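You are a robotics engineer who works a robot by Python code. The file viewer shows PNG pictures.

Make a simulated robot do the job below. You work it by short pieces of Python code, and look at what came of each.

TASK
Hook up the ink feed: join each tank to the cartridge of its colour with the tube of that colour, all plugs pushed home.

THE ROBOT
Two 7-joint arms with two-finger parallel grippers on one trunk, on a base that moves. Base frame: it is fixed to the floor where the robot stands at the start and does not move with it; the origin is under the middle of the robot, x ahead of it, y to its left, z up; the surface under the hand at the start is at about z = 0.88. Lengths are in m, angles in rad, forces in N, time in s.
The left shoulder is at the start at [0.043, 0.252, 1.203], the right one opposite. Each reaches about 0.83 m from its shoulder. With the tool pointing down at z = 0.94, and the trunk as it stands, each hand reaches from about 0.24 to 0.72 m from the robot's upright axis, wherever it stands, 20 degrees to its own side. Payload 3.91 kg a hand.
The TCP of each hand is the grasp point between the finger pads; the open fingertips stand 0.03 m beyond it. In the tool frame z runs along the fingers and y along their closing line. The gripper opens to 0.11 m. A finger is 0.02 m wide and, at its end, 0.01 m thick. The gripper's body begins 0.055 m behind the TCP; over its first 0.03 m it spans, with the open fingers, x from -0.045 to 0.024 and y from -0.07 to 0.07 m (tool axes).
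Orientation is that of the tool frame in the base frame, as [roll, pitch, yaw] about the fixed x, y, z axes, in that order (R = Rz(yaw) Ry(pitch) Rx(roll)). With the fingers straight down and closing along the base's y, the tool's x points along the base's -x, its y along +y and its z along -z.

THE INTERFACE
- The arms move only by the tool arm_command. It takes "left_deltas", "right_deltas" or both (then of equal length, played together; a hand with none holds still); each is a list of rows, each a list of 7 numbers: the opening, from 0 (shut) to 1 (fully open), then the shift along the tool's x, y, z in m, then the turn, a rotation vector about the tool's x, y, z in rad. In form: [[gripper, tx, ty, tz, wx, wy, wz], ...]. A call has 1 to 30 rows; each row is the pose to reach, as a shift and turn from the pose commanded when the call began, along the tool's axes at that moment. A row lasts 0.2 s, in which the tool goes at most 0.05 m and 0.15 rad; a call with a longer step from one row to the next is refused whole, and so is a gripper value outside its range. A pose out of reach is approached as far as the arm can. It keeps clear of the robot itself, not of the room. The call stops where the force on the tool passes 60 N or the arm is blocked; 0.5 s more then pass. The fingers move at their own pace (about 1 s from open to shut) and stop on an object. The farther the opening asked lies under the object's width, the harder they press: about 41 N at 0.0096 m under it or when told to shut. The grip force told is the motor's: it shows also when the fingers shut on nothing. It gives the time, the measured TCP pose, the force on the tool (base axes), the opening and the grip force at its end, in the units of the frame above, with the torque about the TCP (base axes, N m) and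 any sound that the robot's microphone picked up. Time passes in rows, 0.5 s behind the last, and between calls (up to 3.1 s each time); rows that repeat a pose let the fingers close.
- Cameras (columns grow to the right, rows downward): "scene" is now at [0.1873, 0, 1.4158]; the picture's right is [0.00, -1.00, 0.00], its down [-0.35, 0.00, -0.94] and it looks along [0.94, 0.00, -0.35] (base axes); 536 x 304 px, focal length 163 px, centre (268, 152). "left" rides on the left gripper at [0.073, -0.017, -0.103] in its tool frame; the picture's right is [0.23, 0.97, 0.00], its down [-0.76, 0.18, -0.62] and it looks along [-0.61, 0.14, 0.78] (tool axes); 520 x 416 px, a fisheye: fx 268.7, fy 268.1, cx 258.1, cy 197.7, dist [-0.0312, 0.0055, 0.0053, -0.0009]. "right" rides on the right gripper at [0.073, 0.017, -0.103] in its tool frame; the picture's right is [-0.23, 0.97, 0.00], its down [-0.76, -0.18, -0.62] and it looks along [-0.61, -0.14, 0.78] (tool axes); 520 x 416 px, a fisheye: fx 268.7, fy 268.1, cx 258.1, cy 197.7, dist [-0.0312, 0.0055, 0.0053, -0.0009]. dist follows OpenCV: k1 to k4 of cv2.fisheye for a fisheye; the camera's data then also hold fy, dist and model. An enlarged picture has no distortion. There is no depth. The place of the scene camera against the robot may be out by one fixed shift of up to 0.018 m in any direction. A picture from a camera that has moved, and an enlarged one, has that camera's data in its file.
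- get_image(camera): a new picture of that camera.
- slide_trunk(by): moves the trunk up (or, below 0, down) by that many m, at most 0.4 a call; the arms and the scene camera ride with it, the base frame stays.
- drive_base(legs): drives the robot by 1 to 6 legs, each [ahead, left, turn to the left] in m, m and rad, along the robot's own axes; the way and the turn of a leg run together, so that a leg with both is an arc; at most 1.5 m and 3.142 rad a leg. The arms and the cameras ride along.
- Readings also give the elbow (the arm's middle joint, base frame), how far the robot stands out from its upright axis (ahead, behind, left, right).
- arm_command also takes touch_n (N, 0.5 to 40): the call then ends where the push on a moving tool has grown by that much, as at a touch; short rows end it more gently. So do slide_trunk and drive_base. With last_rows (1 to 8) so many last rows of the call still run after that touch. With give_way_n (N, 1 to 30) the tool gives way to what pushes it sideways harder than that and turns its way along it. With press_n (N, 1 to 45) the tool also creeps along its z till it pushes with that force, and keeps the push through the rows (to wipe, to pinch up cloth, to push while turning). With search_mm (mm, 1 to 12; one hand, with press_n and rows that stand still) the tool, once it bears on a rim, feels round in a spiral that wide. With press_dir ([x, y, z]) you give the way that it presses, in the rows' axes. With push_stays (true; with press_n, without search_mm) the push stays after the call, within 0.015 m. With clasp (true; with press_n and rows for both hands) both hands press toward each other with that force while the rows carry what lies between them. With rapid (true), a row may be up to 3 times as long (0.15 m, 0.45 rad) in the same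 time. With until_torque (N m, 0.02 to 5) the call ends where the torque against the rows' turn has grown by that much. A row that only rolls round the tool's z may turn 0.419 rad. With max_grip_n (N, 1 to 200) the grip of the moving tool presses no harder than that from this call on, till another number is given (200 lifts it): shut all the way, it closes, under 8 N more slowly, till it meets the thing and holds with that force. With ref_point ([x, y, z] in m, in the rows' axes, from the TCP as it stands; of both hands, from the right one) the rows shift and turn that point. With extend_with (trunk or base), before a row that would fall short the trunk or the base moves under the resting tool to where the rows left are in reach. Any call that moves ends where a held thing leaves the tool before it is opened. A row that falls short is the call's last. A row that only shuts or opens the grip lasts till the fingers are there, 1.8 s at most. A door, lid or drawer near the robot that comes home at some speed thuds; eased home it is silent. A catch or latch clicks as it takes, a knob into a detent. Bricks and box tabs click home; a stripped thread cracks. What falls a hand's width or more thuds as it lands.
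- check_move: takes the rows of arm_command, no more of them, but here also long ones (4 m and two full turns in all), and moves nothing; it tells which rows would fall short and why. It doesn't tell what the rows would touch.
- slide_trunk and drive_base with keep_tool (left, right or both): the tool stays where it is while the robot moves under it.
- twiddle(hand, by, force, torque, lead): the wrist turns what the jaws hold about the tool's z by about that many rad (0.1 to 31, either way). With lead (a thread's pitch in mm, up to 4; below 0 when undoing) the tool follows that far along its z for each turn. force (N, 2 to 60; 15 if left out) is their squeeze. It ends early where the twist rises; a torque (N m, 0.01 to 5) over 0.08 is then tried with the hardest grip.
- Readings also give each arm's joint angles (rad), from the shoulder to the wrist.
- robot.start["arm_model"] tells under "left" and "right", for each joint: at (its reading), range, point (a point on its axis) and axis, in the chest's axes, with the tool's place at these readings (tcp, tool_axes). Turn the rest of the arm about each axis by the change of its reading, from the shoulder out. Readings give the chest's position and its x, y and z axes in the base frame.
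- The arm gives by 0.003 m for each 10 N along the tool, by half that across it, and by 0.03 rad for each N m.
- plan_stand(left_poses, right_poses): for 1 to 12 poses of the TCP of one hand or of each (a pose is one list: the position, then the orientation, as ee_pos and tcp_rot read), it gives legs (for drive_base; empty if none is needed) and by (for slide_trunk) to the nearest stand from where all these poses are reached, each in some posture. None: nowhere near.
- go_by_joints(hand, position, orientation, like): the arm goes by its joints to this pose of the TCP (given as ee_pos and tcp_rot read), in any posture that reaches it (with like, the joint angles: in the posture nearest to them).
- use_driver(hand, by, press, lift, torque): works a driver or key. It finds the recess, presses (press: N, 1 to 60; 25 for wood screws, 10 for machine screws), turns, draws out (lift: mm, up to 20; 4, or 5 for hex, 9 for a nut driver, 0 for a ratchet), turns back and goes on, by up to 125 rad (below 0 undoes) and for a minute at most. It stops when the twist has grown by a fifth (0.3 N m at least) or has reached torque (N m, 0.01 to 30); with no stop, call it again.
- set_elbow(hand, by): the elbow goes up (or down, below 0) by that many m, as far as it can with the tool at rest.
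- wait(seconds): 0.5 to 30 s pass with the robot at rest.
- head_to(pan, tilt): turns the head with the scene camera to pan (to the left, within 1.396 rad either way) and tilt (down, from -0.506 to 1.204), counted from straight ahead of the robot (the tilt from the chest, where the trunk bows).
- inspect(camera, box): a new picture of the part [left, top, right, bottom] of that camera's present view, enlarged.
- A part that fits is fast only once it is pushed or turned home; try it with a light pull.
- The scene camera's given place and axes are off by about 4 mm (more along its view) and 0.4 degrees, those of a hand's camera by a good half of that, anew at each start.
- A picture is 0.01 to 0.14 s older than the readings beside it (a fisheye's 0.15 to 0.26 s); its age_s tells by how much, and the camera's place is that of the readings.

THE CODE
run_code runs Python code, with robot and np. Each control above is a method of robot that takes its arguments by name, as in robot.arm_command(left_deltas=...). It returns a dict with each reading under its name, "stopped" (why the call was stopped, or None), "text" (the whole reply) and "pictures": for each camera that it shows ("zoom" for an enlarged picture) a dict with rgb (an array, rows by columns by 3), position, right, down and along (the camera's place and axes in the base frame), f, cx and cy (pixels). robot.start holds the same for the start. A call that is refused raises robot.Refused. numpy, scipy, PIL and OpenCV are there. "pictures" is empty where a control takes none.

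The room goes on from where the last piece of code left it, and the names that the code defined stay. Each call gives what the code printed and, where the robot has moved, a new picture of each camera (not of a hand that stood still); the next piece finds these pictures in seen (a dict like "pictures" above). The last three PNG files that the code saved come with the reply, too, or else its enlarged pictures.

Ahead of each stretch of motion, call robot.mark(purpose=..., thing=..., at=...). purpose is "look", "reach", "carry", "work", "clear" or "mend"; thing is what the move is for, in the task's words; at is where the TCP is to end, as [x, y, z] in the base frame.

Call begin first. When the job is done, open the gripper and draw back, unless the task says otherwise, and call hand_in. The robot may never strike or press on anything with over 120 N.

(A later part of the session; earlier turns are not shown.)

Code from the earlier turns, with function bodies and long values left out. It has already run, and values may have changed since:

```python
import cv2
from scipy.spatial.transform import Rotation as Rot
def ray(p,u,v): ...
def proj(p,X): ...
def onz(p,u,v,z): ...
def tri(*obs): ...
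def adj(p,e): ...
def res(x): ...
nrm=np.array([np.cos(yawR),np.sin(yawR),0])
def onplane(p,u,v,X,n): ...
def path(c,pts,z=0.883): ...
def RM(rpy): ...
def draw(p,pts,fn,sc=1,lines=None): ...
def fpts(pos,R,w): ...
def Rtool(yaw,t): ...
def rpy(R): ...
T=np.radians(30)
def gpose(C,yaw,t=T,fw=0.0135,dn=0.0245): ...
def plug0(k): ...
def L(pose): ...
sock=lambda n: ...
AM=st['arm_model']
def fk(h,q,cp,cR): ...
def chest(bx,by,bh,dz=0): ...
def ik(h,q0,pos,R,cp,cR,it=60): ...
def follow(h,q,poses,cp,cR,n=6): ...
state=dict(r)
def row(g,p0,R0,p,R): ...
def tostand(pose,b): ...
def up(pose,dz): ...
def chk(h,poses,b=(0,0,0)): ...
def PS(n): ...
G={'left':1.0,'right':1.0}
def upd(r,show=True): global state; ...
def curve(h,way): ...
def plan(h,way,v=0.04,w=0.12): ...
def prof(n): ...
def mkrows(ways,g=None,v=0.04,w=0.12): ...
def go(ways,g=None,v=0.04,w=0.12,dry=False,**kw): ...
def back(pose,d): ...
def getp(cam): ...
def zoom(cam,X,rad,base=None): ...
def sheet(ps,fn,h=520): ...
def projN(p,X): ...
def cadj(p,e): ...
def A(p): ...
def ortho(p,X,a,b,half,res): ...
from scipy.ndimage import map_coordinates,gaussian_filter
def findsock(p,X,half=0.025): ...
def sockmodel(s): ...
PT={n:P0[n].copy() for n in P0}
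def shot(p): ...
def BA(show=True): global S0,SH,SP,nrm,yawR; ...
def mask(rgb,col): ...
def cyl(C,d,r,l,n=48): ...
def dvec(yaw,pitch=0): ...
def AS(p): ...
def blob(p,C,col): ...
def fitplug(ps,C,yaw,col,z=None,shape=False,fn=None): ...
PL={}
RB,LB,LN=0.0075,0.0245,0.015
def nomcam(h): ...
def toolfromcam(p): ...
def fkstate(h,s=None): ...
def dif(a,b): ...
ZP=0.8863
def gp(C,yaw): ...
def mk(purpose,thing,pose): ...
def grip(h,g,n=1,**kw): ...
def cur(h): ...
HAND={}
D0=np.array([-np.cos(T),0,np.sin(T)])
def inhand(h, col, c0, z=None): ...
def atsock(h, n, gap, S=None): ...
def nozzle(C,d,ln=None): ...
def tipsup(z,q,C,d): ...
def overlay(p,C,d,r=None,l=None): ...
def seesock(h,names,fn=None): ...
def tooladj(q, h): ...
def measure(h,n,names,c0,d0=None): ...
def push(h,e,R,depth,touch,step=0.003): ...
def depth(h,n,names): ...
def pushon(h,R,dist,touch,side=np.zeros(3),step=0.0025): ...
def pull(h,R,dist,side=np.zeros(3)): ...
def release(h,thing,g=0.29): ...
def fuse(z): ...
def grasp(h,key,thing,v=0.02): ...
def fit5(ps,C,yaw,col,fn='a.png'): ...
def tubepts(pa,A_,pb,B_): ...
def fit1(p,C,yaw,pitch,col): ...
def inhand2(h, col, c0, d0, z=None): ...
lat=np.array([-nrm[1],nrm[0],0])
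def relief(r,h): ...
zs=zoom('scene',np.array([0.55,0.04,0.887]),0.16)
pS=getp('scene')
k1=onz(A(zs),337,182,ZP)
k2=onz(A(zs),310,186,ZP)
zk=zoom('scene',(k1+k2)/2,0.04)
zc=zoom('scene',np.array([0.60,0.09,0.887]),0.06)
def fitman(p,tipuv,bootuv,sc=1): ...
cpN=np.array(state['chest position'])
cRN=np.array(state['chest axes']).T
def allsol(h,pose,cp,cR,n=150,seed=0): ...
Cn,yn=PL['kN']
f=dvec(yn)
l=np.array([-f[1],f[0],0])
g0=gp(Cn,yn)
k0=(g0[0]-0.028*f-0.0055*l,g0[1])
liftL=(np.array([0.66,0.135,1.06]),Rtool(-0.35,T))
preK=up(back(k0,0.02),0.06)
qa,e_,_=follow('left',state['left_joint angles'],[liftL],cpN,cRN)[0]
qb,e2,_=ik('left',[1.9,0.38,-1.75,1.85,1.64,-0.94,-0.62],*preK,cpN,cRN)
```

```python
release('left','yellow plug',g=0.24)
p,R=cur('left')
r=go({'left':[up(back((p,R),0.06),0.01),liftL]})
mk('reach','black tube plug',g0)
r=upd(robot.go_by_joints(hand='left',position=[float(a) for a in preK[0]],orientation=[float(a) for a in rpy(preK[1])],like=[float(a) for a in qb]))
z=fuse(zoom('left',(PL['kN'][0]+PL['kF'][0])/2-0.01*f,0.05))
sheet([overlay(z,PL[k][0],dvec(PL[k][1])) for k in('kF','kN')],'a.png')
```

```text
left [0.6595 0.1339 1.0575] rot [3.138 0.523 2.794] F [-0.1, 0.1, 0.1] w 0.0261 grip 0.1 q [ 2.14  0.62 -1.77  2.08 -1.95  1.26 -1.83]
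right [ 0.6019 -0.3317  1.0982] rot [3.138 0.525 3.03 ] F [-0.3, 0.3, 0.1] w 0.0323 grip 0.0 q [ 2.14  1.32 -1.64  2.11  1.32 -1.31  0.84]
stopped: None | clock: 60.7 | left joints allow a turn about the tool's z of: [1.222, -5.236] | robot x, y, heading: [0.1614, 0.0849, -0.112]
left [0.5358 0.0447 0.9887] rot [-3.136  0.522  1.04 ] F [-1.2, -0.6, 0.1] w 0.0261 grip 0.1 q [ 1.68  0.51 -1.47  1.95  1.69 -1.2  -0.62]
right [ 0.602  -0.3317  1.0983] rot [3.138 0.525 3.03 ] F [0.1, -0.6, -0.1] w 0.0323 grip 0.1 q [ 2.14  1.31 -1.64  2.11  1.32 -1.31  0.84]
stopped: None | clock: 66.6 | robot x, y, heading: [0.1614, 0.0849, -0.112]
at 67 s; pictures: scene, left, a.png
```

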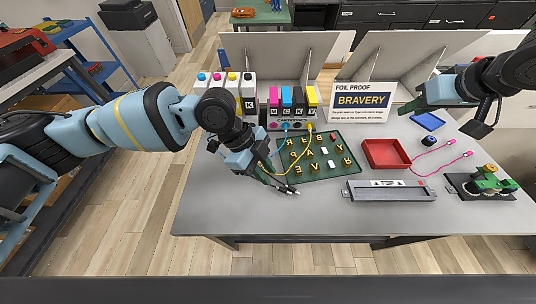

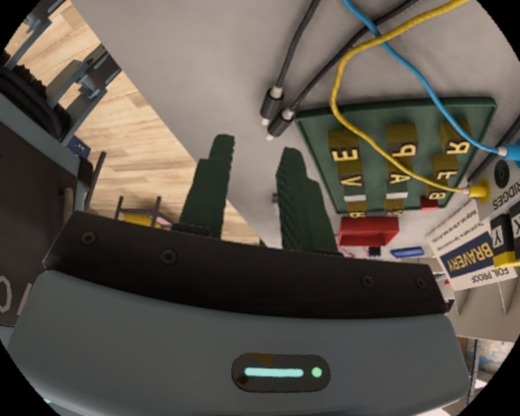

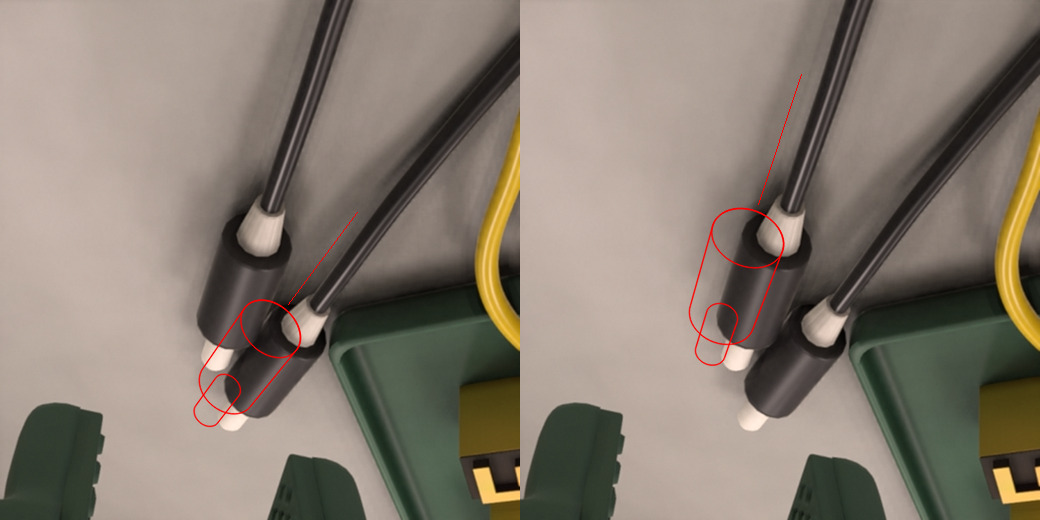

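```python
from scipy.optimize import minimize
def boot(C,d):return np.r_[cyl(C-d*(LB/2+0.0005),d,0.0048,0.001),cyl(C-d*(LB/2+0.0092),d,0.0033,0.0006)]
def fitk(p,C,yaw,pitch=0.0,freep=False):
    q=AS(p);g=cv2.GaussianBlur(p['rgb'].astype(np.float32).mean(2),(0,0),1.0)
    gy,gx=np.gradient(g)
    def edges(pts,n=60):
        h=cv2.convexHull(projN(q,pts).astype(np.float32),clockwise=False)[:,0,:].astype(float);h=np.r_[h,h[:1]]
        s=np.r_[0,np.cumsum(np.linalg.norm(np.diff(h,axis=0),axis=1))];t=np.linspace(0,s[-1],n,endpoint=False)
        P=np.c_[np.interp(t,s,h[:,0]),np.interp(t,s,h[:,1])];Tn=np.roll(P,-1,0)-np.roll(P,1,0);N=np.c_[Tn[:,1],-Tn[:,0]];N/=np.linalg.norm(N,axis=1)[:,None]
        if ((P-P.mean(0))*N).sum()<0:N=-N
        return P,N,h[:-1].astype(np.float32)
    def score(x,sig):
        pt=x[3] if freep else pitch
        Cc=np.array([x[0]/1000,x[1]/1000,ZP+abs(np.sin(pt))*LB/2]);d=dvec(x[2]/100,pt);tot=0
        Pb,Nb,hb=edges(cyl(Cc,d,RB,LB),90);Pn,Nn,hn=edges(nozzle(Cc,d));Pt,Nt,ht=edges(boot(Cc,d))
        vis=np.array([cv2.pointPolygonTest(hb,(float(a),float(b)),False)<0 for a,b in Pn])
        for P,N,sg in((Pb,Nb,1),(Pn[vis],Nn[vis],-1),(Pt,Nt,-1)):
            o=map_coordinates(g,(P+sig*N).T[::-1],order=1);i=map_coordinates(g,(P-sig*N).T[::-1],order=1)
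            tot+=np.tanh(sg*np.log((o+10)/(i+10))/0.6).sum()
        return -tot
    x=np.array([C[0]*1000,C[1]*1000,yaw*100]+([pitch] if freep else []))
    for sig in(5,2.5,1.5):
        sim=np.r_[[x],x+np.diag([1,1,4,0.04][:len(x)])*sig/4];x=minimize(score,x,args=(sig,),method='Nelder-Mead',options={'initial_simplex':sim,'xatol':0.02,'fatol':0.05}).x
    pt=x[3] if freep else pitch
    Cc=np.array([x[0]/1000,x[1]/1000,ZP+abs(np.sin(pt))*LB/2]);print('plug',Cc,np.degrees(x[2]/100).round(1),np.degrees(pt).round(1),'score',round(-score(x,1.5),1));return Cc,x[2]/100
PL['kN']=fitk(z,*fitman(z,(214,362),(270,207)));PL['kF']=fitk(z,*fitman(z,(229,424),(318,311)))
print('tray corner',onz(AS(z),338,343,0.886),'earlier',PT['tr1'])
sheet([overlay(z,PL[k][0],dvec(PL[k][1])) for k in('kF','kN')],'a.png')
Cn,yn=PL['kN'];f=dvec(yn);l=np.array([-f[1],f[0],0])
for uv in[(330,293),(370,235),(410,178),(450,125),(500,65)]:
    X=onz(AS(z),*uv,0.885)-Cn;print('KF tube s,l',round(X@f,4),round(X@l,4))
X=PL['kF'][0]-Cn;print('KF',X@f,X@l)
```

```text
[ 0.5198 -0.0042  0.8863] -120.63456885093437 0.04925134880005745
plug [ 0.5201 -0.0034  0.8863] -120.7 0.0 score 54.9
[ 0.5197 -0.032   0.8863] -130.70692108836457 0.048803761314755924
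plug [ 0.5199 -0.0303  0.8863] -130.8 0.0 score 78.1
tray corner [ 0.536  -0.0271  0.886 ] earlier [ 0.5334 -0.0231  0.8902]
KF tube s,l -0.0013 0.0191
KF tube s,l -0.0192 0.0213
KF tube s,l -0.0344 0.0233
KF tube s,l -0.0468 0.0253
KF tube s,l -0.0595 0.0281
KF 0.023204667503352948 0.013611799107089331
at 67 s; pictures: a.png
```

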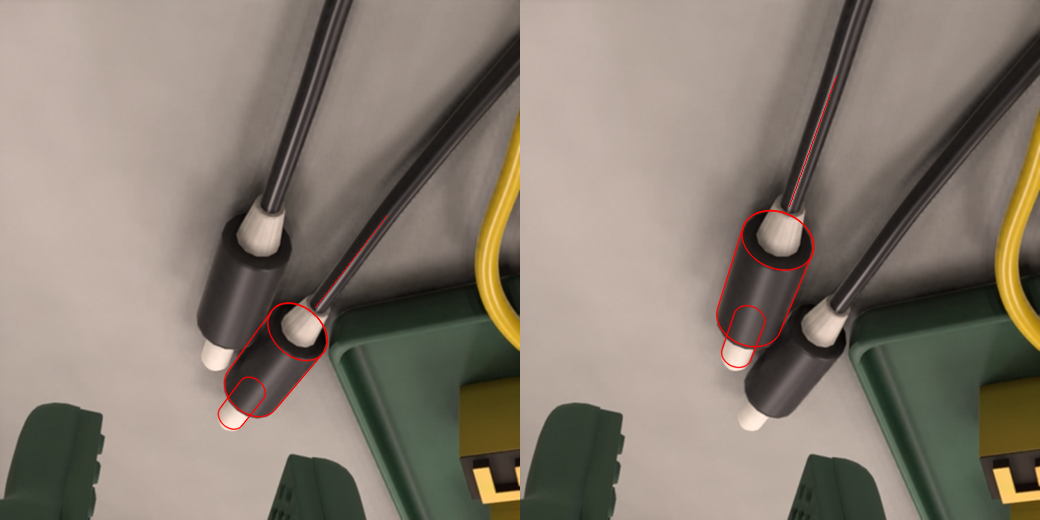

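```python
g0=gp(Cn,yn);k0=(g0[0]-0.031*f-0.0068*l+[0,0,0.0005],g0[1])
k1=(k0[0]-0.019*l+0.001*f,Rtool(yn+0.17,T))
r=go({'left':[up(back(k0,0.004),0.025),k0,k0,k1,k1]},v=0.018)
upd(robot.wait(seconds=0.5),show=False)
z=fuse(zoom('left',PL['kN'][0],0.045));sheet([z],'a.png')
```

```text
left [0.5205 0.0466 0.9107] rot [3.135 0.525 1.196] F [1.1, 0.1, -0.3] w 0.0261 grip 0.1 q [ 1.53  0.53 -1.55  2.    1.41 -1.06 -0.43]
right [ 0.602  -0.3316  1.0983] rot [3.138 0.525 3.03 ] F [0.6, 0.6, 0.0] w 0.0323 grip 0.0 q [ 2.14  1.31 -1.64  2.11  1.32 -1.31  0.84]
stopped: None | clock: 68.7 | left joints allow a turn about the tool's z of: [2.618, -3.491] | robot x, y, heading: [0.1614, 0.0849, -0.112]
at 69 s; pictures: scene, left, a.png
```

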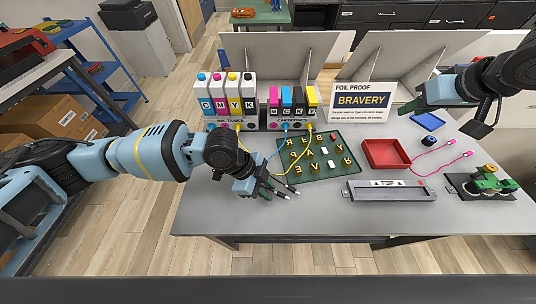

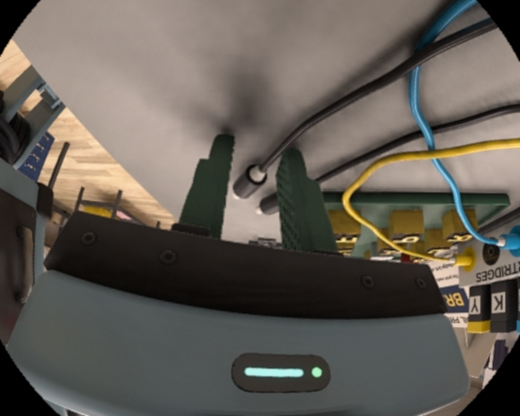

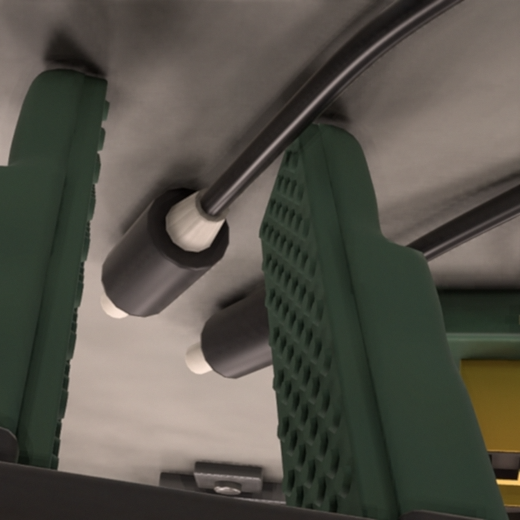

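```python
PL['kN']=fitk(z,*fitman(z,(111,307),(211,205)))
Cn,yn=PL['kN'];f=dvec(yn);l=np.array([-f[1],f[0],0])
zk=zoom('scene',Cn,0.05)
X=PL['kF'][0]-Cn;print('KF',X@f,X@l)
P,R=cur('left');tg=gp(Cn,yn);print('move',(tg[0]-P)@f,(tg[0]-P)@l,(tg[0]-P)[2])
sheet([overlay(z,Cn,dvec(yn)),zk],'a.png')
```

```text
[0.5056 0.0015 0.8863] -122.25817074031117 0.051951298334183396
plug [0.5064 0.0031 0.8863] -122.9 0.0 score 60.0
KF 0.020740456131143066 0.02945691670488088
move 0.029949205368225703 0.011382464786440036 0.00022955795544954416
at 69 s; pictures: a.png
```

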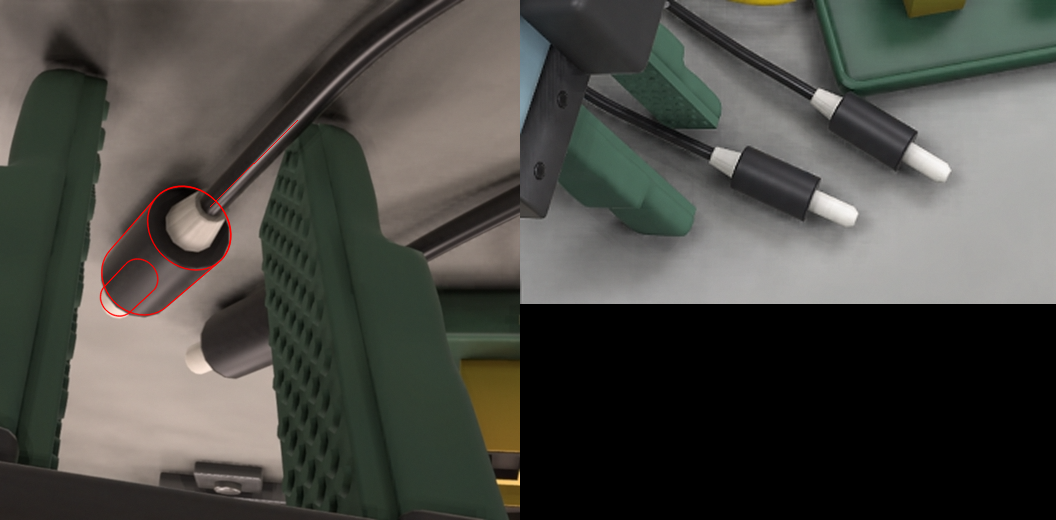

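```python
offS=np.array([0.0058,-0.0021,0])
a=fitk(zk,*fitman(zk,(336,219),(192,153)));b=fitk(zk,*fitman(zk,(429,175),(294,95)))
print(a[0]+offS,b[0]+offS)
Cn=(Cn+a[0]+offS)/2;yn=(yn+a[1])/2;PL['kN']=(Cn,yn);f=dvec(yn);l=np.array([-f[1],f[0],0]);tg=gp(Cn,yn)
r=go({'left':[(tg[0]-0.027*f,tg[1]),(tg[0]-0.015*f,tg[1]),tg]},v=0.012)
upd(robot.wait(seconds=0.5),show=False)
z=fuse(zoom('left',Cn,0.035));PL['kN']=fitk(z,Cn,yn)
P,R=cur('left');print('in tool',R.T@(PL['kN'][0]-P),R.T@dvec(PL['kN'][1]))
zk=zoom('scene',Cn,0.05)
sheet([overlay(z,PL['kN'][0],dvec(PL['kN'][1])),zk],'a.png')
```

```text
[0.5005 0.0062 0.8863] -122.47903162073573 0.04994620889930098
plug [0.5004 0.0065 0.8863] -122.2 0.0 score 105.4
[ 0.5143 -0.0283  0.8863] -130.11259655934884 0.04992147593159427
plug [ 0.5144 -0.028   0.8863] -130.9 0.0 score 96.9
[0.5062 0.0044 0.8863] [ 0.5202 -0.0301  0.8863]
left [0.5144 0.0185 0.9127] rot [-3.141  0.527  1.009] F [0.8, 0.1, -1.3] w 0.0261 grip 0.0 q [ 1.56  0.42 -1.57  1.88  1.53 -1.1  -0.63]
right [ 0.602  -0.3317  1.0984] rot [3.138 0.525 3.03 ] F [0.0, 0.1, -0.5] w 0.0323 grip 0.1 q [ 2.14  1.31 -1.64  2.11  1.32 -1.31  0.84]
stopped: None | clock: 70.6 | left joints allow a turn about the tool's z of: [2.269, -3.665] | robot x, y, heading: [0.1614, 0.0849, -0.112]
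plug [0.5067 0.0017 0.8863] -124.0 0.0 score 69.1
in tool [-0.0019  0.0015  0.0316] [-0.8635 -0.03    0.5034]
at 71 s; pictures: scene, left, a.png
```

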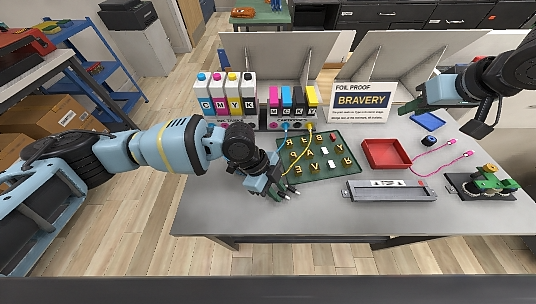

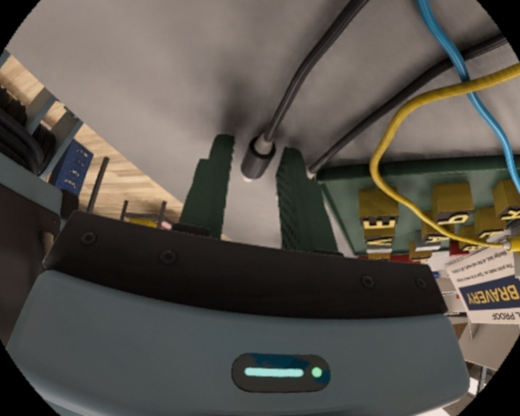

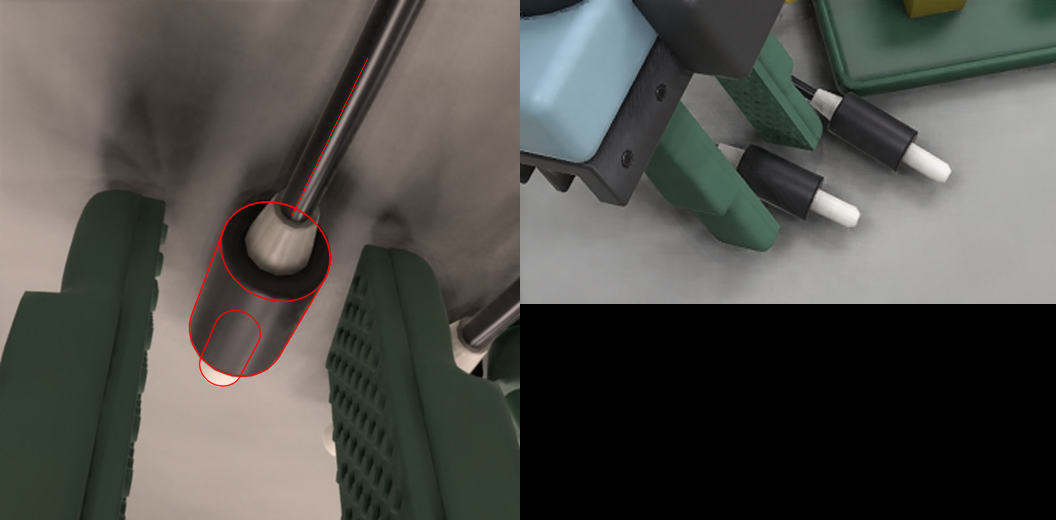

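```python
G['left']=0.0
r=upd(robot.arm_command(left_deltas=[[0.24,-0.0008,0.001,0.0026,0,0,0],[0.24,-0.0008,0.001,0.0026,0,0,0],[0.0,-0.0008,0.001,0.0026,0,0,0]]))
P,R=cur('left');c=R.T@(PL['kN'][0]-P);print(c);c[1]=0
inhand2('left','k',c,D0)
```

```text
left [0.5138 0.0145 0.9114] rot [3.141 0.528 1.009] F [0.1, 0.4, 3.1] w 0.013 grip 40.9 q [ 1.56  0.41 -1.57  1.88  1.52 -1.1  -0.63]
right [ 0.602  -0.3317  1.0982] rot [3.138 0.525 3.03 ] F [0.1, -0.3, -0.3] w 0.0323 grip 0.1 q [ 2.14  1.31 -1.64  2.11  1.32 -1.31  0.84]
stopped: None | clock: 72.0 | left joints allow a turn about the tool's z of: [2.269, -3.665] | robot x, y, heading: [0.1614, 0.0848, -0.112]
[0.0001 0.0004 0.0287]
c [-0.0011  0.0006  0.0278] finger corner behind body front by 3.5 mm
at 72 s; pictures: scene, left, a.png
```

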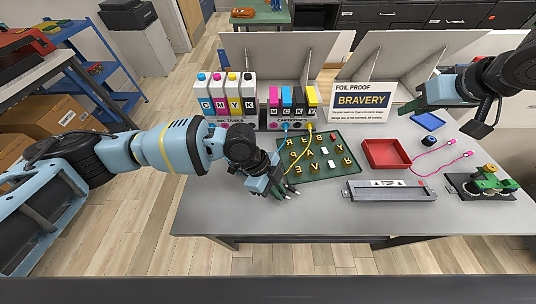

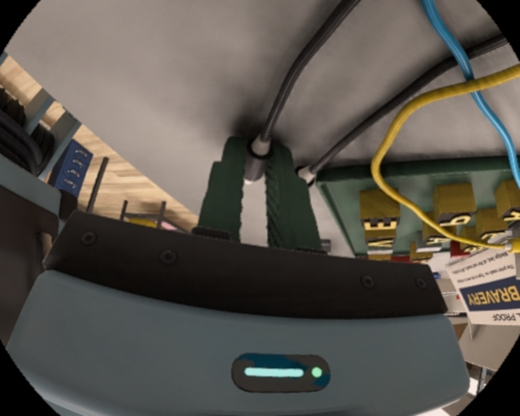

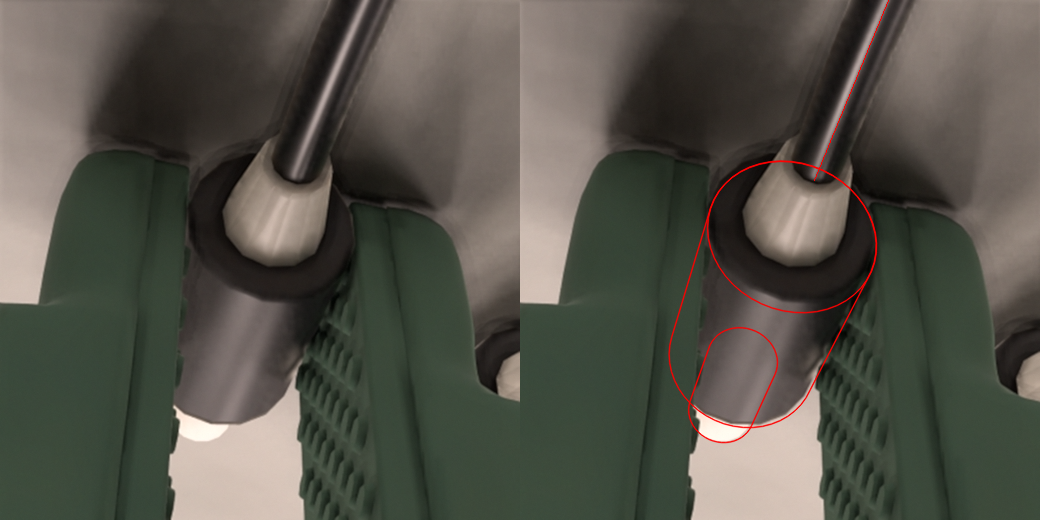

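```python
d1=Rot.from_rotvec([0,-0.022,0]).apply(D0);HAND['left']=(np.array([-0.0006,0.0002,0.0282]),d1)
pre=atsock('left','cK',0.009);p,R=cur('left')
mk('carry','black tube plug to the black cartridge',pre)
way=[(p+[-0.005,-0.01,0.10],Rtool(-2.0,T)),(np.array([0.57,-0.08,1.04]),Rtool(-0.9,T)),(pre[0]-0.008*nrm+[0,0,0.08],pre[1]),(pre[0]+[0,0,0.02],pre[1]),pre]
r=go({'left':way},v=0.035,w=0.14)
if r:
    upd(robot.wait(seconds=0.5),show=False)
    zs=zoom('scene',np.array([0.6,0.05,0.887]),0.15);sheet([zs],'b.png')
```

```text
left [ 0.7113 -0.0904  0.9341] rot [3.14  0.5   3.025] F [-0.6, 0.3, 1.6] w 0.013 grip 41.1 q [ 1.67 -0.16 -1.58  1.11  0.86 -1.37  1.34]
right [ 0.6021 -0.3316  1.0985] rot [3.138 0.525 3.03 ] F [-0.7, -0.3, 1.1] w 0.0323 grip 0.1 q [ 2.14  1.31 -1.64  2.11  1.32 -1.31  0.84]
stopped: None | clock: 76.5 | left joints allow a turn about the tool's z of: [4.363, -1.92] | robot x, y, heading: [0.1614, 0.0849, -0.112]
at 77 s; pictures: scene, left, b.png
```

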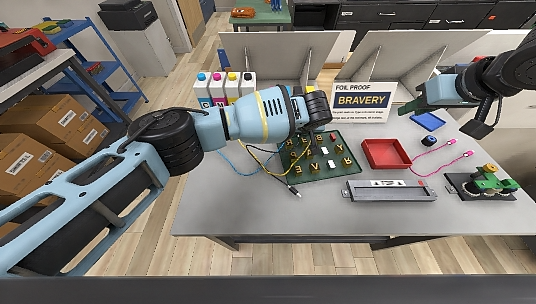

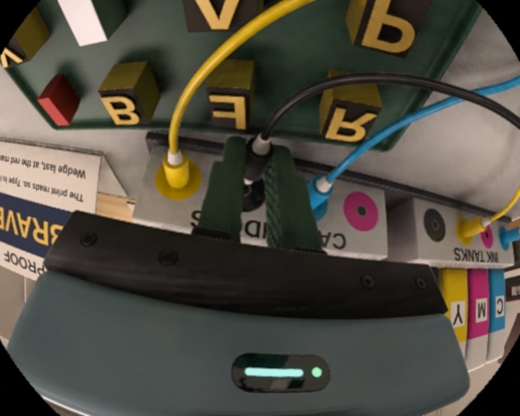

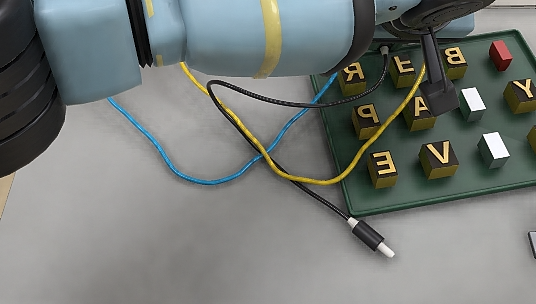

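```python
e,R=measure('left','cK',['cM','tK'],*HAND['left'])
print(dif(cur('left'),pre))
```

```text
shot corr [ 1.7 -1.8 -0.1  0.6  0.4 -0.4] res [ 0.1 -0.  -0.  -0.1]
c [-0.0006  0.0005  0.0282] gap 9.0 left -0.8 up 2.6 mm pitch -0.1 yaw err -0.4
(array([ 0.7, -0.2, -1.3]), array([ 1.6,  0.7, -6.9]))
at 77 s; pictures: a.png
```

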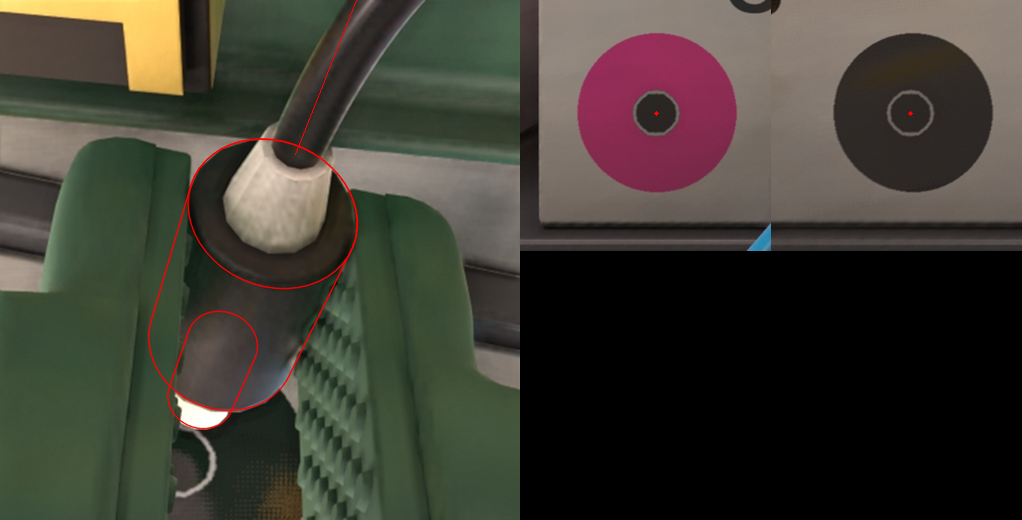

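```python
def seat(h,n,e,R,names,thing):
    mk('work',thing,atsock(h,n,-LN))
    r=push(h,e,R,LN+0.005,22)
    if 'snap' in r['text'] and r['stopped'] is None:
        Fa=-np.array(r[h+'_contact_force'])@nrm
        r=pull(h,R,float(np.clip((Fa+3.5)*0.00047,0.005,0.008)),side=relief(r,h))
    return depth(h,n,names)
e=e+0.0003*lat-[0,0,0.0003]
e,R=seat('left','cK',e,R,['cM','tK'],'black plug into the black cartridge')
```

```text
left [ 0.7362 -0.096   0.9356] rot [3.139 0.487 3.026] F [-9.7, 1.6, -2.4] w 0.013 grip 40.9 q [ 1.68 -0.21 -1.55  0.95  0.89 -1.32  1.23]
right [ 0.6004 -0.3314  1.1003] rot [3.138 0.527 3.03 ] F [-0.2, -0.5, -0.5] w 0.0323 grip 0.1 q [ 2.14  1.31 -1.64  2.11  1.32 -1.31  0.84]
stopped: None | clock: 79.6 | left joints allow a turn about the tool's z of: [4.363, -1.92] | robot x, y, heading: [0.1614, 0.0848, -0.112] | heard: snap
F along -9.8 left 0.5 up -2.4 [0.04, 0.27, 0.05]
left [ 0.735  -0.0951  0.935 ] rot [-3.139  0.507  3.023] F [4.9, -2.6, 1.1] w 0.013 grip 41.3 q [ 1.68 -0.2  -1.55  0.98  0.87 -1.32  1.26]
right [ 0.6023 -0.331   1.099 ] rot [3.138 0.525 3.03 ] F [-0.1, 0.1, 0.0] w 0.0323 grip 0.1 q [ 2.14  1.31 -1.64  2.11  1.32 -1.31  0.84]
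stopped: None | clock: 80.5 | left joints allow a turn about the tool's z of: [4.363, -1.92] | robot x, y, heading: [0.1614, 0.0848, -0.112]
F along 5.2 left -2.0 up 1.1 [-0.09, -0.1, -0.1]
shot corr [ 1.6 -1.1  0.7  0.3 -0.2  0.5] res [ 0.3 -0.3 -0.2  0.2]
depth 14.6 left -0.1 up -0.2
at 81 s; pictures: scene, left, a.png
```

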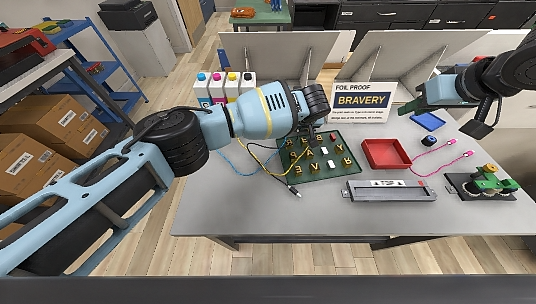

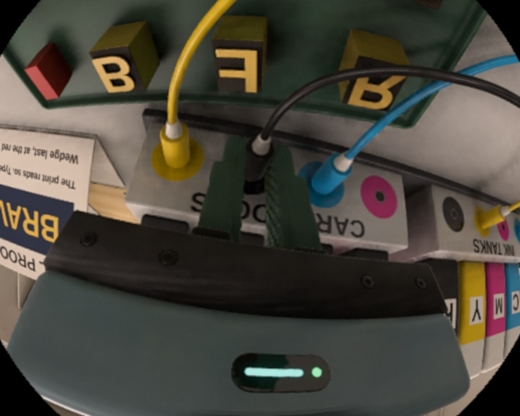

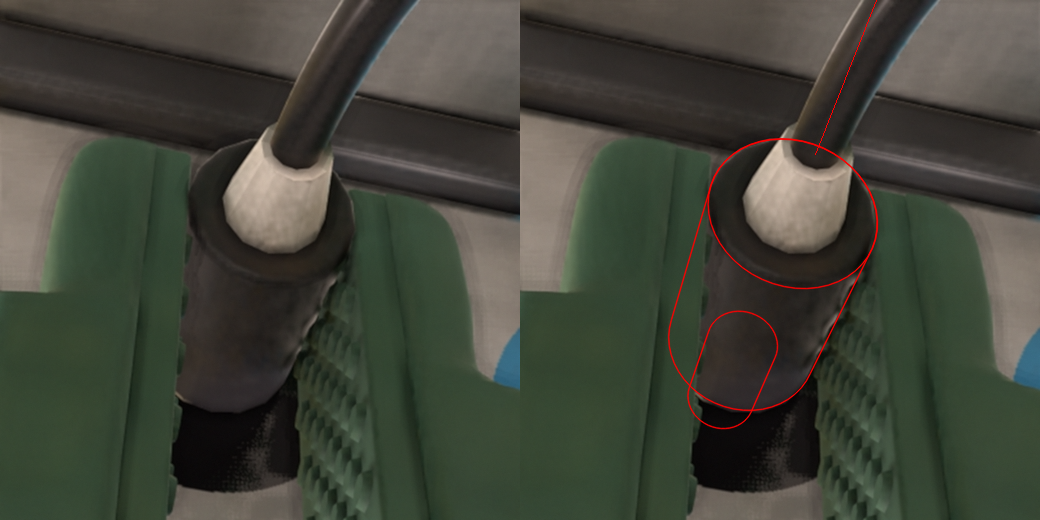

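```python
zk=zoom('scene',PL['kF'][0]-offS,0.04)
b=fitk(zk,PL['kF'][0]-offS,PL['kF'][1])
sheet([cv2.resize(overlay(zk,b[0],dvec(b[1])),None,fx=2,fy=2,interpolation=cv2.INTER_CUBIC)],'a.png')
zs=zoom('scene',np.array([0.63,0.05,0.887]),0.09);sheet([cv2.resize(zs['rgb'],None,fx=2,fy=2,interpolation=cv2.INTER_CUBIC)],'b.png')
```

```text
plug [ 0.5091 -0.033   0.8863] -140.2 0.0 score 96.0
at 81 s; pictures: a.png, b.png
```

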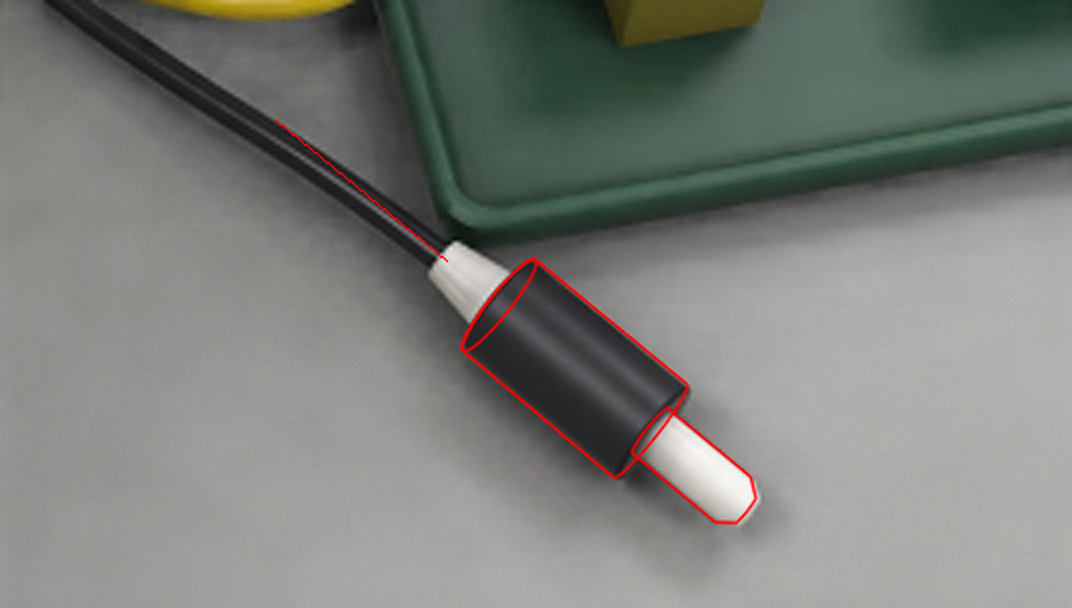

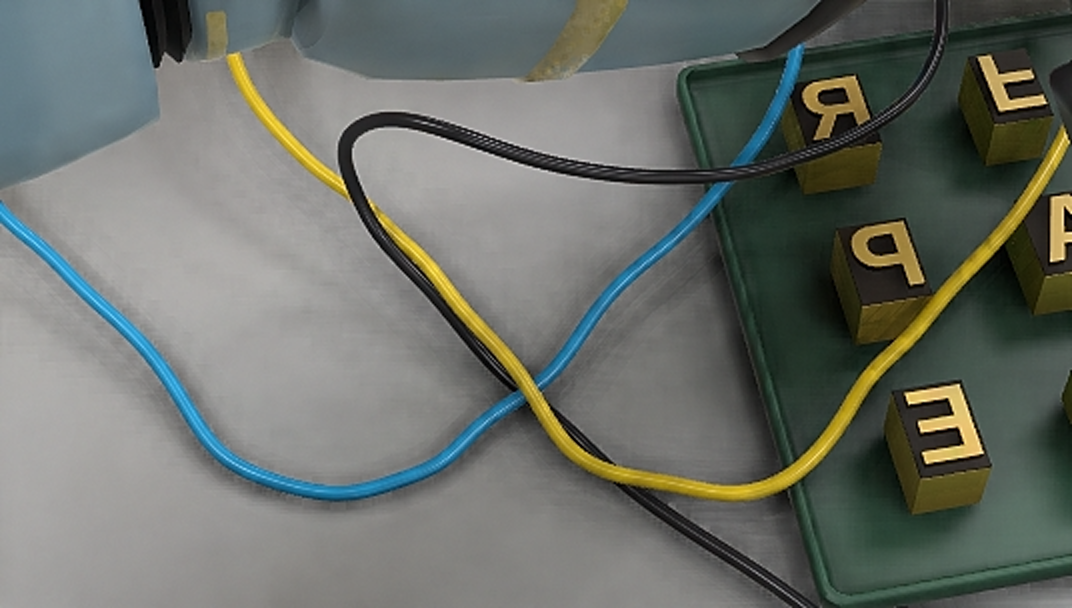

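```python
PL['kF']=(b[0]+offS,b[1]);Cf,yf=PL['kF'];f=dvec(yf);l=np.array([-f[1],f[0],0])
release('left','black plug',g=0.24)
p,R=cur('left');g0=gp(Cf,yf);k0=(g0[0]+0.011*f-0.004*l,g0[1]);pre=up(k0,0.035)
mk('reach','black tube plug',g0)
way=[up(back((p,R),0.06),0.02),(np.array([0.60,-0.08,1.05]),Rtool(-1.0,T)),(pre[0]+[0,0,0.06],Rtool(yf+0.25,T)),pre]
r=go({'left':way},w=0.14)
if r:
    upd(robot.wait(seconds=0.5),show=False)
    z=fuse(zoom('left',Cf,0.04));a=fitk(z,Cf,yf);zk=zoom('scene',Cf-offS,0.04);b=fitk(zk,Cf-offS,yf);print(b[0]+offS)
    sheet([overlay(z,a[0],dvec(a[1])),zk],'a.png')
```

```text
left [ 0.512  -0.0307  0.9486] rot [-3.13   0.524  0.708] F [0.5, -0.6, -0.4] w 0.0273 grip 0.1 q [ 1.58  0.21 -1.47  1.68  1.68 -1.31 -0.93]
right [ 0.6021 -0.3306  1.0995] rot [3.138 0.525 3.03 ] F [-0.2, -0.5, 1.3] w 0.0323 grip 0.1 q [ 2.14  1.31 -1.64  2.11  1.32 -1.31  0.84]
stopped: None | clock: 86.2 | left joints allow a turn about the tool's z of: [1.92, -4.014] | robot x, y, heading: [0.1614, 0.0849, -0.112]
plug [ 0.515  -0.0368  0.8863] -140.1 0.0 score 56.5
plug [ 0.5089 -0.0328  0.8863] -139.3 0.0 score 42.6
[ 0.5147 -0.0349  0.8863]
at 87 s; pictures: scene, left, a.png
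```

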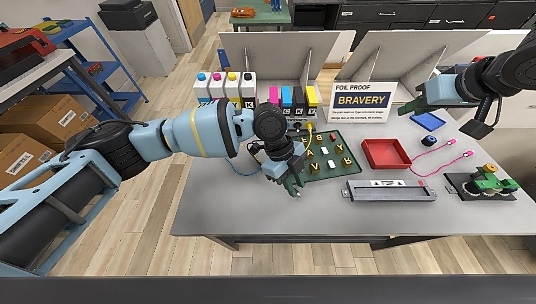

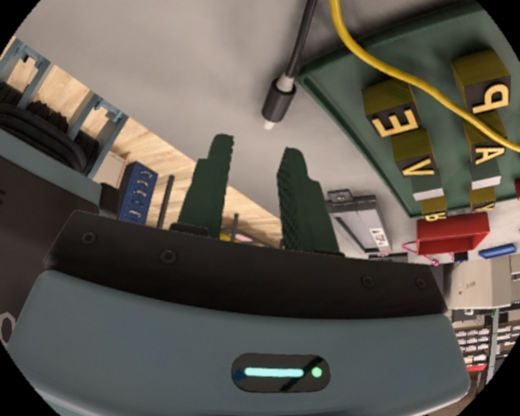

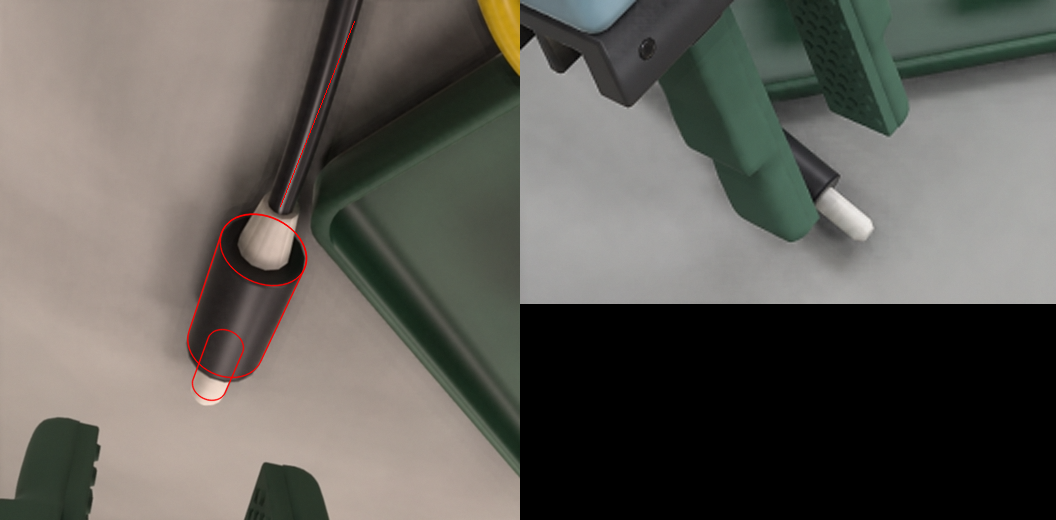

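```python
Cf=a[0]*0.75+(b[0]+offS)*0.25;yf=a[1];f=dvec(yf);l=np.array([-f[1],f[0],0]);g0=gp(Cf,yf)
for uv in[(315,235),(380,305),(450,388)]:
    X=onz(AS(z),*uv,0.887)-Cf;print('rim s,l',round(X@f,4),round(X@l,4))
k0=(g0[0]+0.011*f-0.0035*l+[0,0,0.0003],g0[1]);k1=(g0[0]-0.001*f-0.0145*l+[0,0,0.0003],g0[1])
r=go({'left':[up(k0,0.012),k0,k0,k1]},v=0.012)
upd(robot.wait(seconds=0.5),show=False)
z=fuse(zoom('left',Cf-0.008*l,0.035));sheet([z,zoom('scene',Cf-offS,0.04)],'a.png')
```

```text
rim s,l -0.018 0.0073
rim s,l -0.0073 0.0234
rim s,l 0.0085 0.0454
left [ 0.519  -0.0153  0.9125] rot [-3.14   0.526  0.695] F [0.0, -0.4, -0.2] w 0.0273 grip 0.0 q [ 1.52  0.24 -1.49  1.66  1.64 -1.28 -1.  ]
right [ 0.6019 -0.3309  1.0993] rot [3.138 0.525 3.03 ] F [-0.5, 0.3, -0.6] w 0.0323 grip 0.1 q [ 2.14  1.31 -1.64  2.11  1.32 -1.31  0.84]
stopped: None | clock: 88.3 | left joints allow a turn about the tool's z of: [1.92, -4.014] | robot x, y, heading: [0.1614, 0.0849, -0.112]
at 89 s; pictures: scene, left, a.png
```

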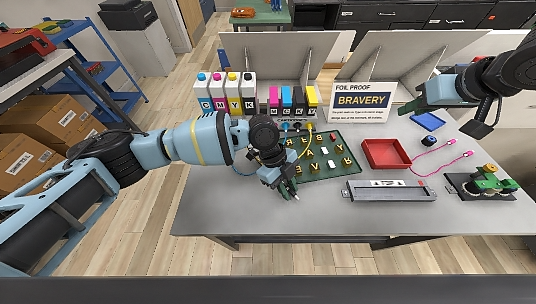

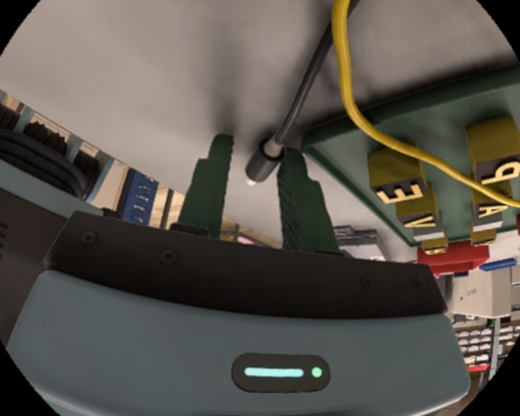

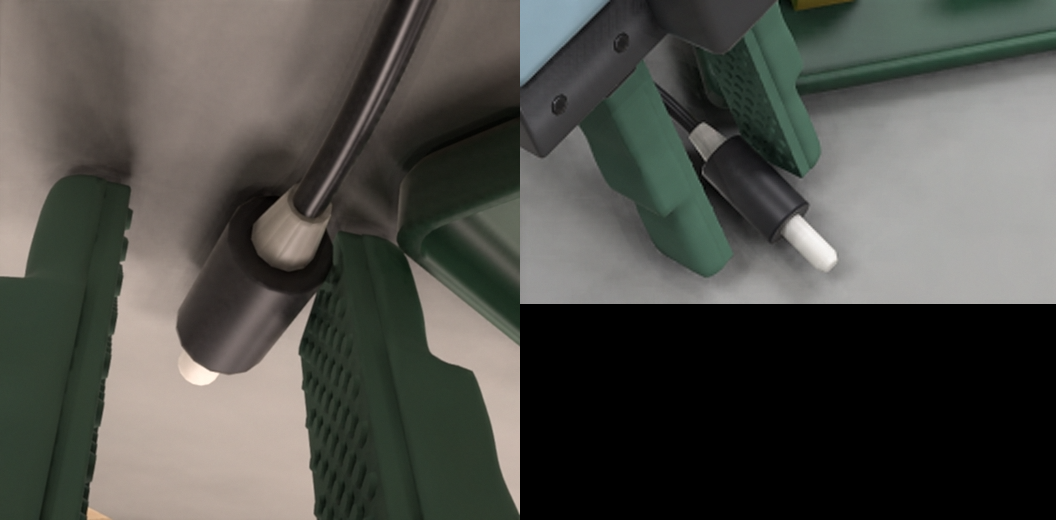

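```python
a=fitk(z,*fitman(z,(195,370),(310,205)))
zk=zoom('scene',Cf-offS,0.04);b=fitk(zk,*fitman(zk,(830-520,266),(698-520,131)));print(b[0]+offS)
P,R=cur('left');print('in tool',R.T@(a[0]-P),R.T@dvec(a[1]),R.T@(b[0]+offS-P))
sheet([overlay(z,a[0],dvec(a[1])),overlay(zk,b[0],dvec(b[1]))],'a.png')
```

```text
[ 0.5077 -0.0324  0.8863] -145.86100871553515 0.0537536824206908
plug [ 0.508  -0.0321  0.8863] -145.8 0.0 score 38.3
[ 0.5027 -0.027   0.8863] -146.1815948652918 0.04851693638437555
plug [ 0.5031 -0.0262  0.8863] -144.1 0.0 score 64.1
[ 0.5089 -0.0283  0.8863]
in tool [-0.0028  0.0056  0.0315] [-0.8615 -0.0958  0.4986] [-0.      0.0032  0.0299]
at 89 s; pictures: a.png
```

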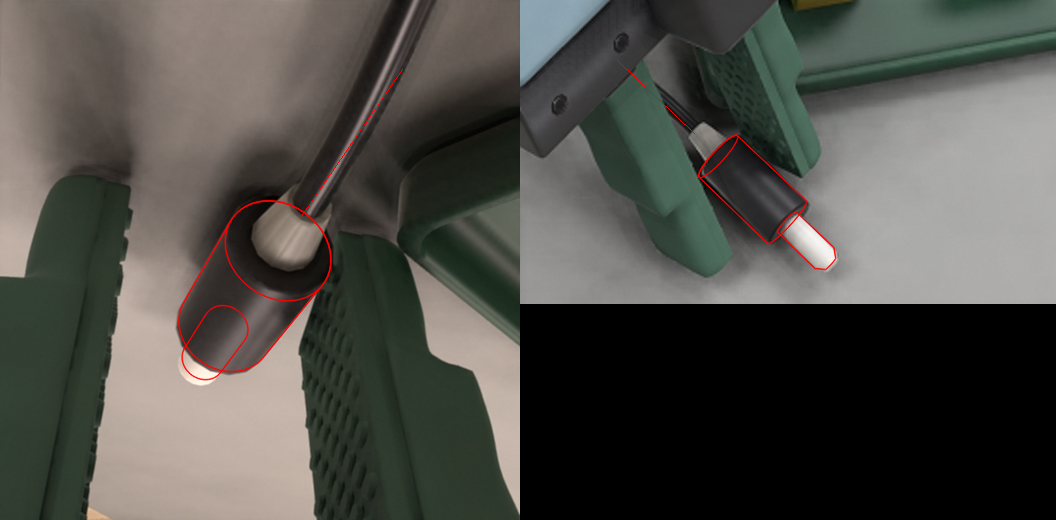

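```python
r=grip('left',0.0)
inhand2('left','k',np.array([-0.0012,0,0.029]),D0)
zk=zoom('scene',Cf-offS,0.04);sheet([zk],'b.png')
```

```text
left [ 0.5192 -0.0157  0.9127] rot [-3.14   0.526  0.695] F [-0.1, -0.5, 0.6] w 0.0133 grip 41.2 q [ 1.52  0.24 -1.49  1.66  1.64 -1.29 -1.  ]
right [ 0.6019 -0.3311  1.0992] rot [3.138 0.525 3.03 ] F [0.4, 0.1, -0.6] w 0.0323 grip 0.1 q [ 2.14  1.31 -1.64  2.11  1.32 -1.31  0.84]
stopped: None | clock: 89.6 | left joints allow a turn about the tool's z of: [1.92, -4.014] | robot x, y, heading: [0.1614, 0.0849, -0.112]
c [-0.0018  0.0006  0.0284] finger corner behind body front by 4.4 mm
at 90 s; pictures: scene, left, a.png, b.png
```

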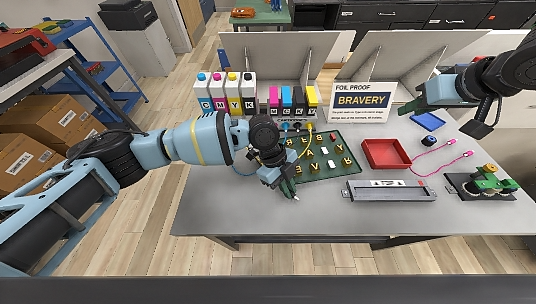

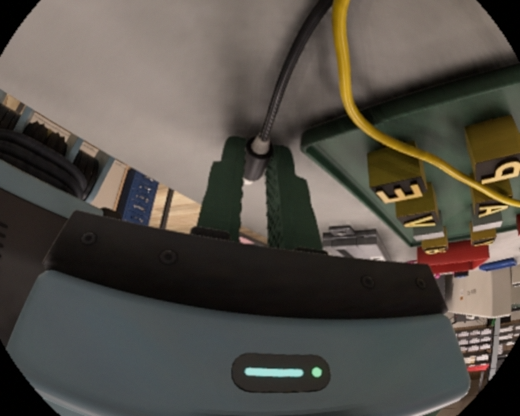

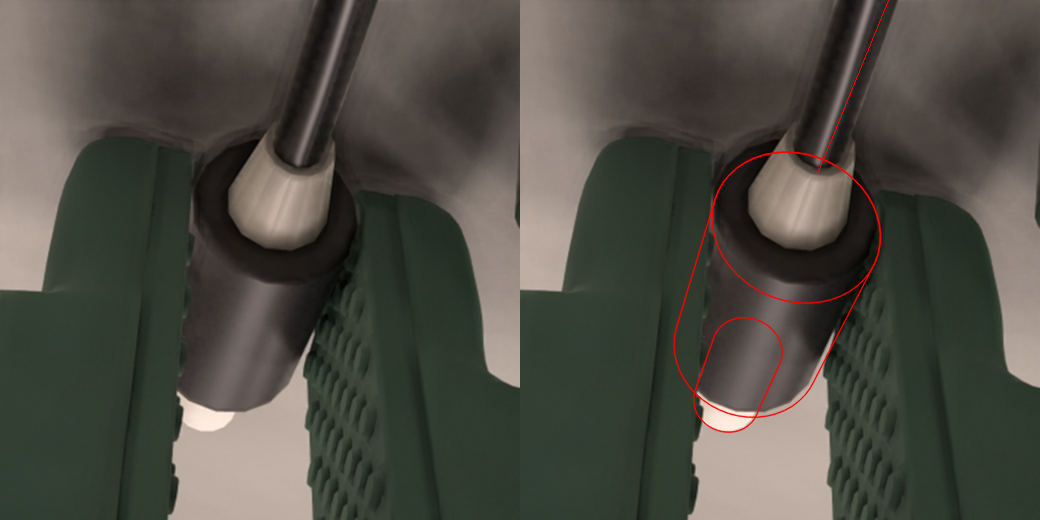

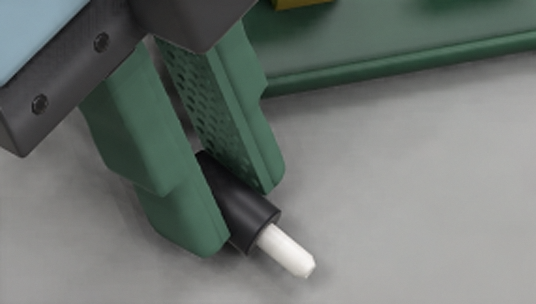

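```python
d1=Rot.from_rotvec([0,-0.038,0]).apply(D0);HAND['left']=(np.array([-0.0009,0.0002,0.0291]),d1)
pre=atsock('left','tK',0.009);p,R=cur('left')
mk('carry','black tube plug to the black tank',pre)
way=[(p+[-0.015,0.02,0.06],Rtool(-2.3,T)),(np.array([0.52,0.09,1.00]),Rtool(-1.3,T)),(np.array([0.62,0.09,1.01]),Rtool(-0.45,T)),(pre[0]-0.006*nrm+[0,0,0.05],pre[1]),pre]
r=go({'left':way},v=0.03,w=0.14)
if r:
    upd(robot.wait(seconds=0.5),show=False)
    zs=zoom('scene',np.array([0.6,0.05,0.887]),0.15);sheet([zs],'b.png')
    e,R=measure('left','tK',['cM','tM'],*HAND['left'])
    print(dif(cur('left'),pre))
```

```text
left [0.7288 0.0827 0.9341] rot [3.141 0.487 3.03 ] F [-0.4, -0.1, -0.7] w 0.0132 grip 40.9 q [ 1.55  0.36 -1.41  1.63  0.78 -1.46  1.25]
right [ 0.6019 -0.331   1.0993] rot [3.138 0.525 3.03 ] F [0.2, -0.1, 0.6] w 0.0323 grip 0.0 q [ 2.14  1.31 -1.64  2.12  1.32 -1.31  0.84]
stopped: None | clock: 94.7 | left joints allow a turn about the tool's z of: [4.712, -2.618] | robot x, y, heading: [0.1614, 0.0849, -0.112]
shot corr [-0.7  0.2  1.7  0.  -0.3 -0.6] res [ 0.   0.1 -0.1 -0.1]
c [-0.0009  0.0004  0.0291] gap 10.4 left -2.8 up 2.8 mm pitch 0.1 yaw err -0.2
(array([-1.4,  2.2, -1.9]), array([ 0.9, -1.8, -1.7]))
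at 95 s; pictures: scene, left, b.png, a.png
```

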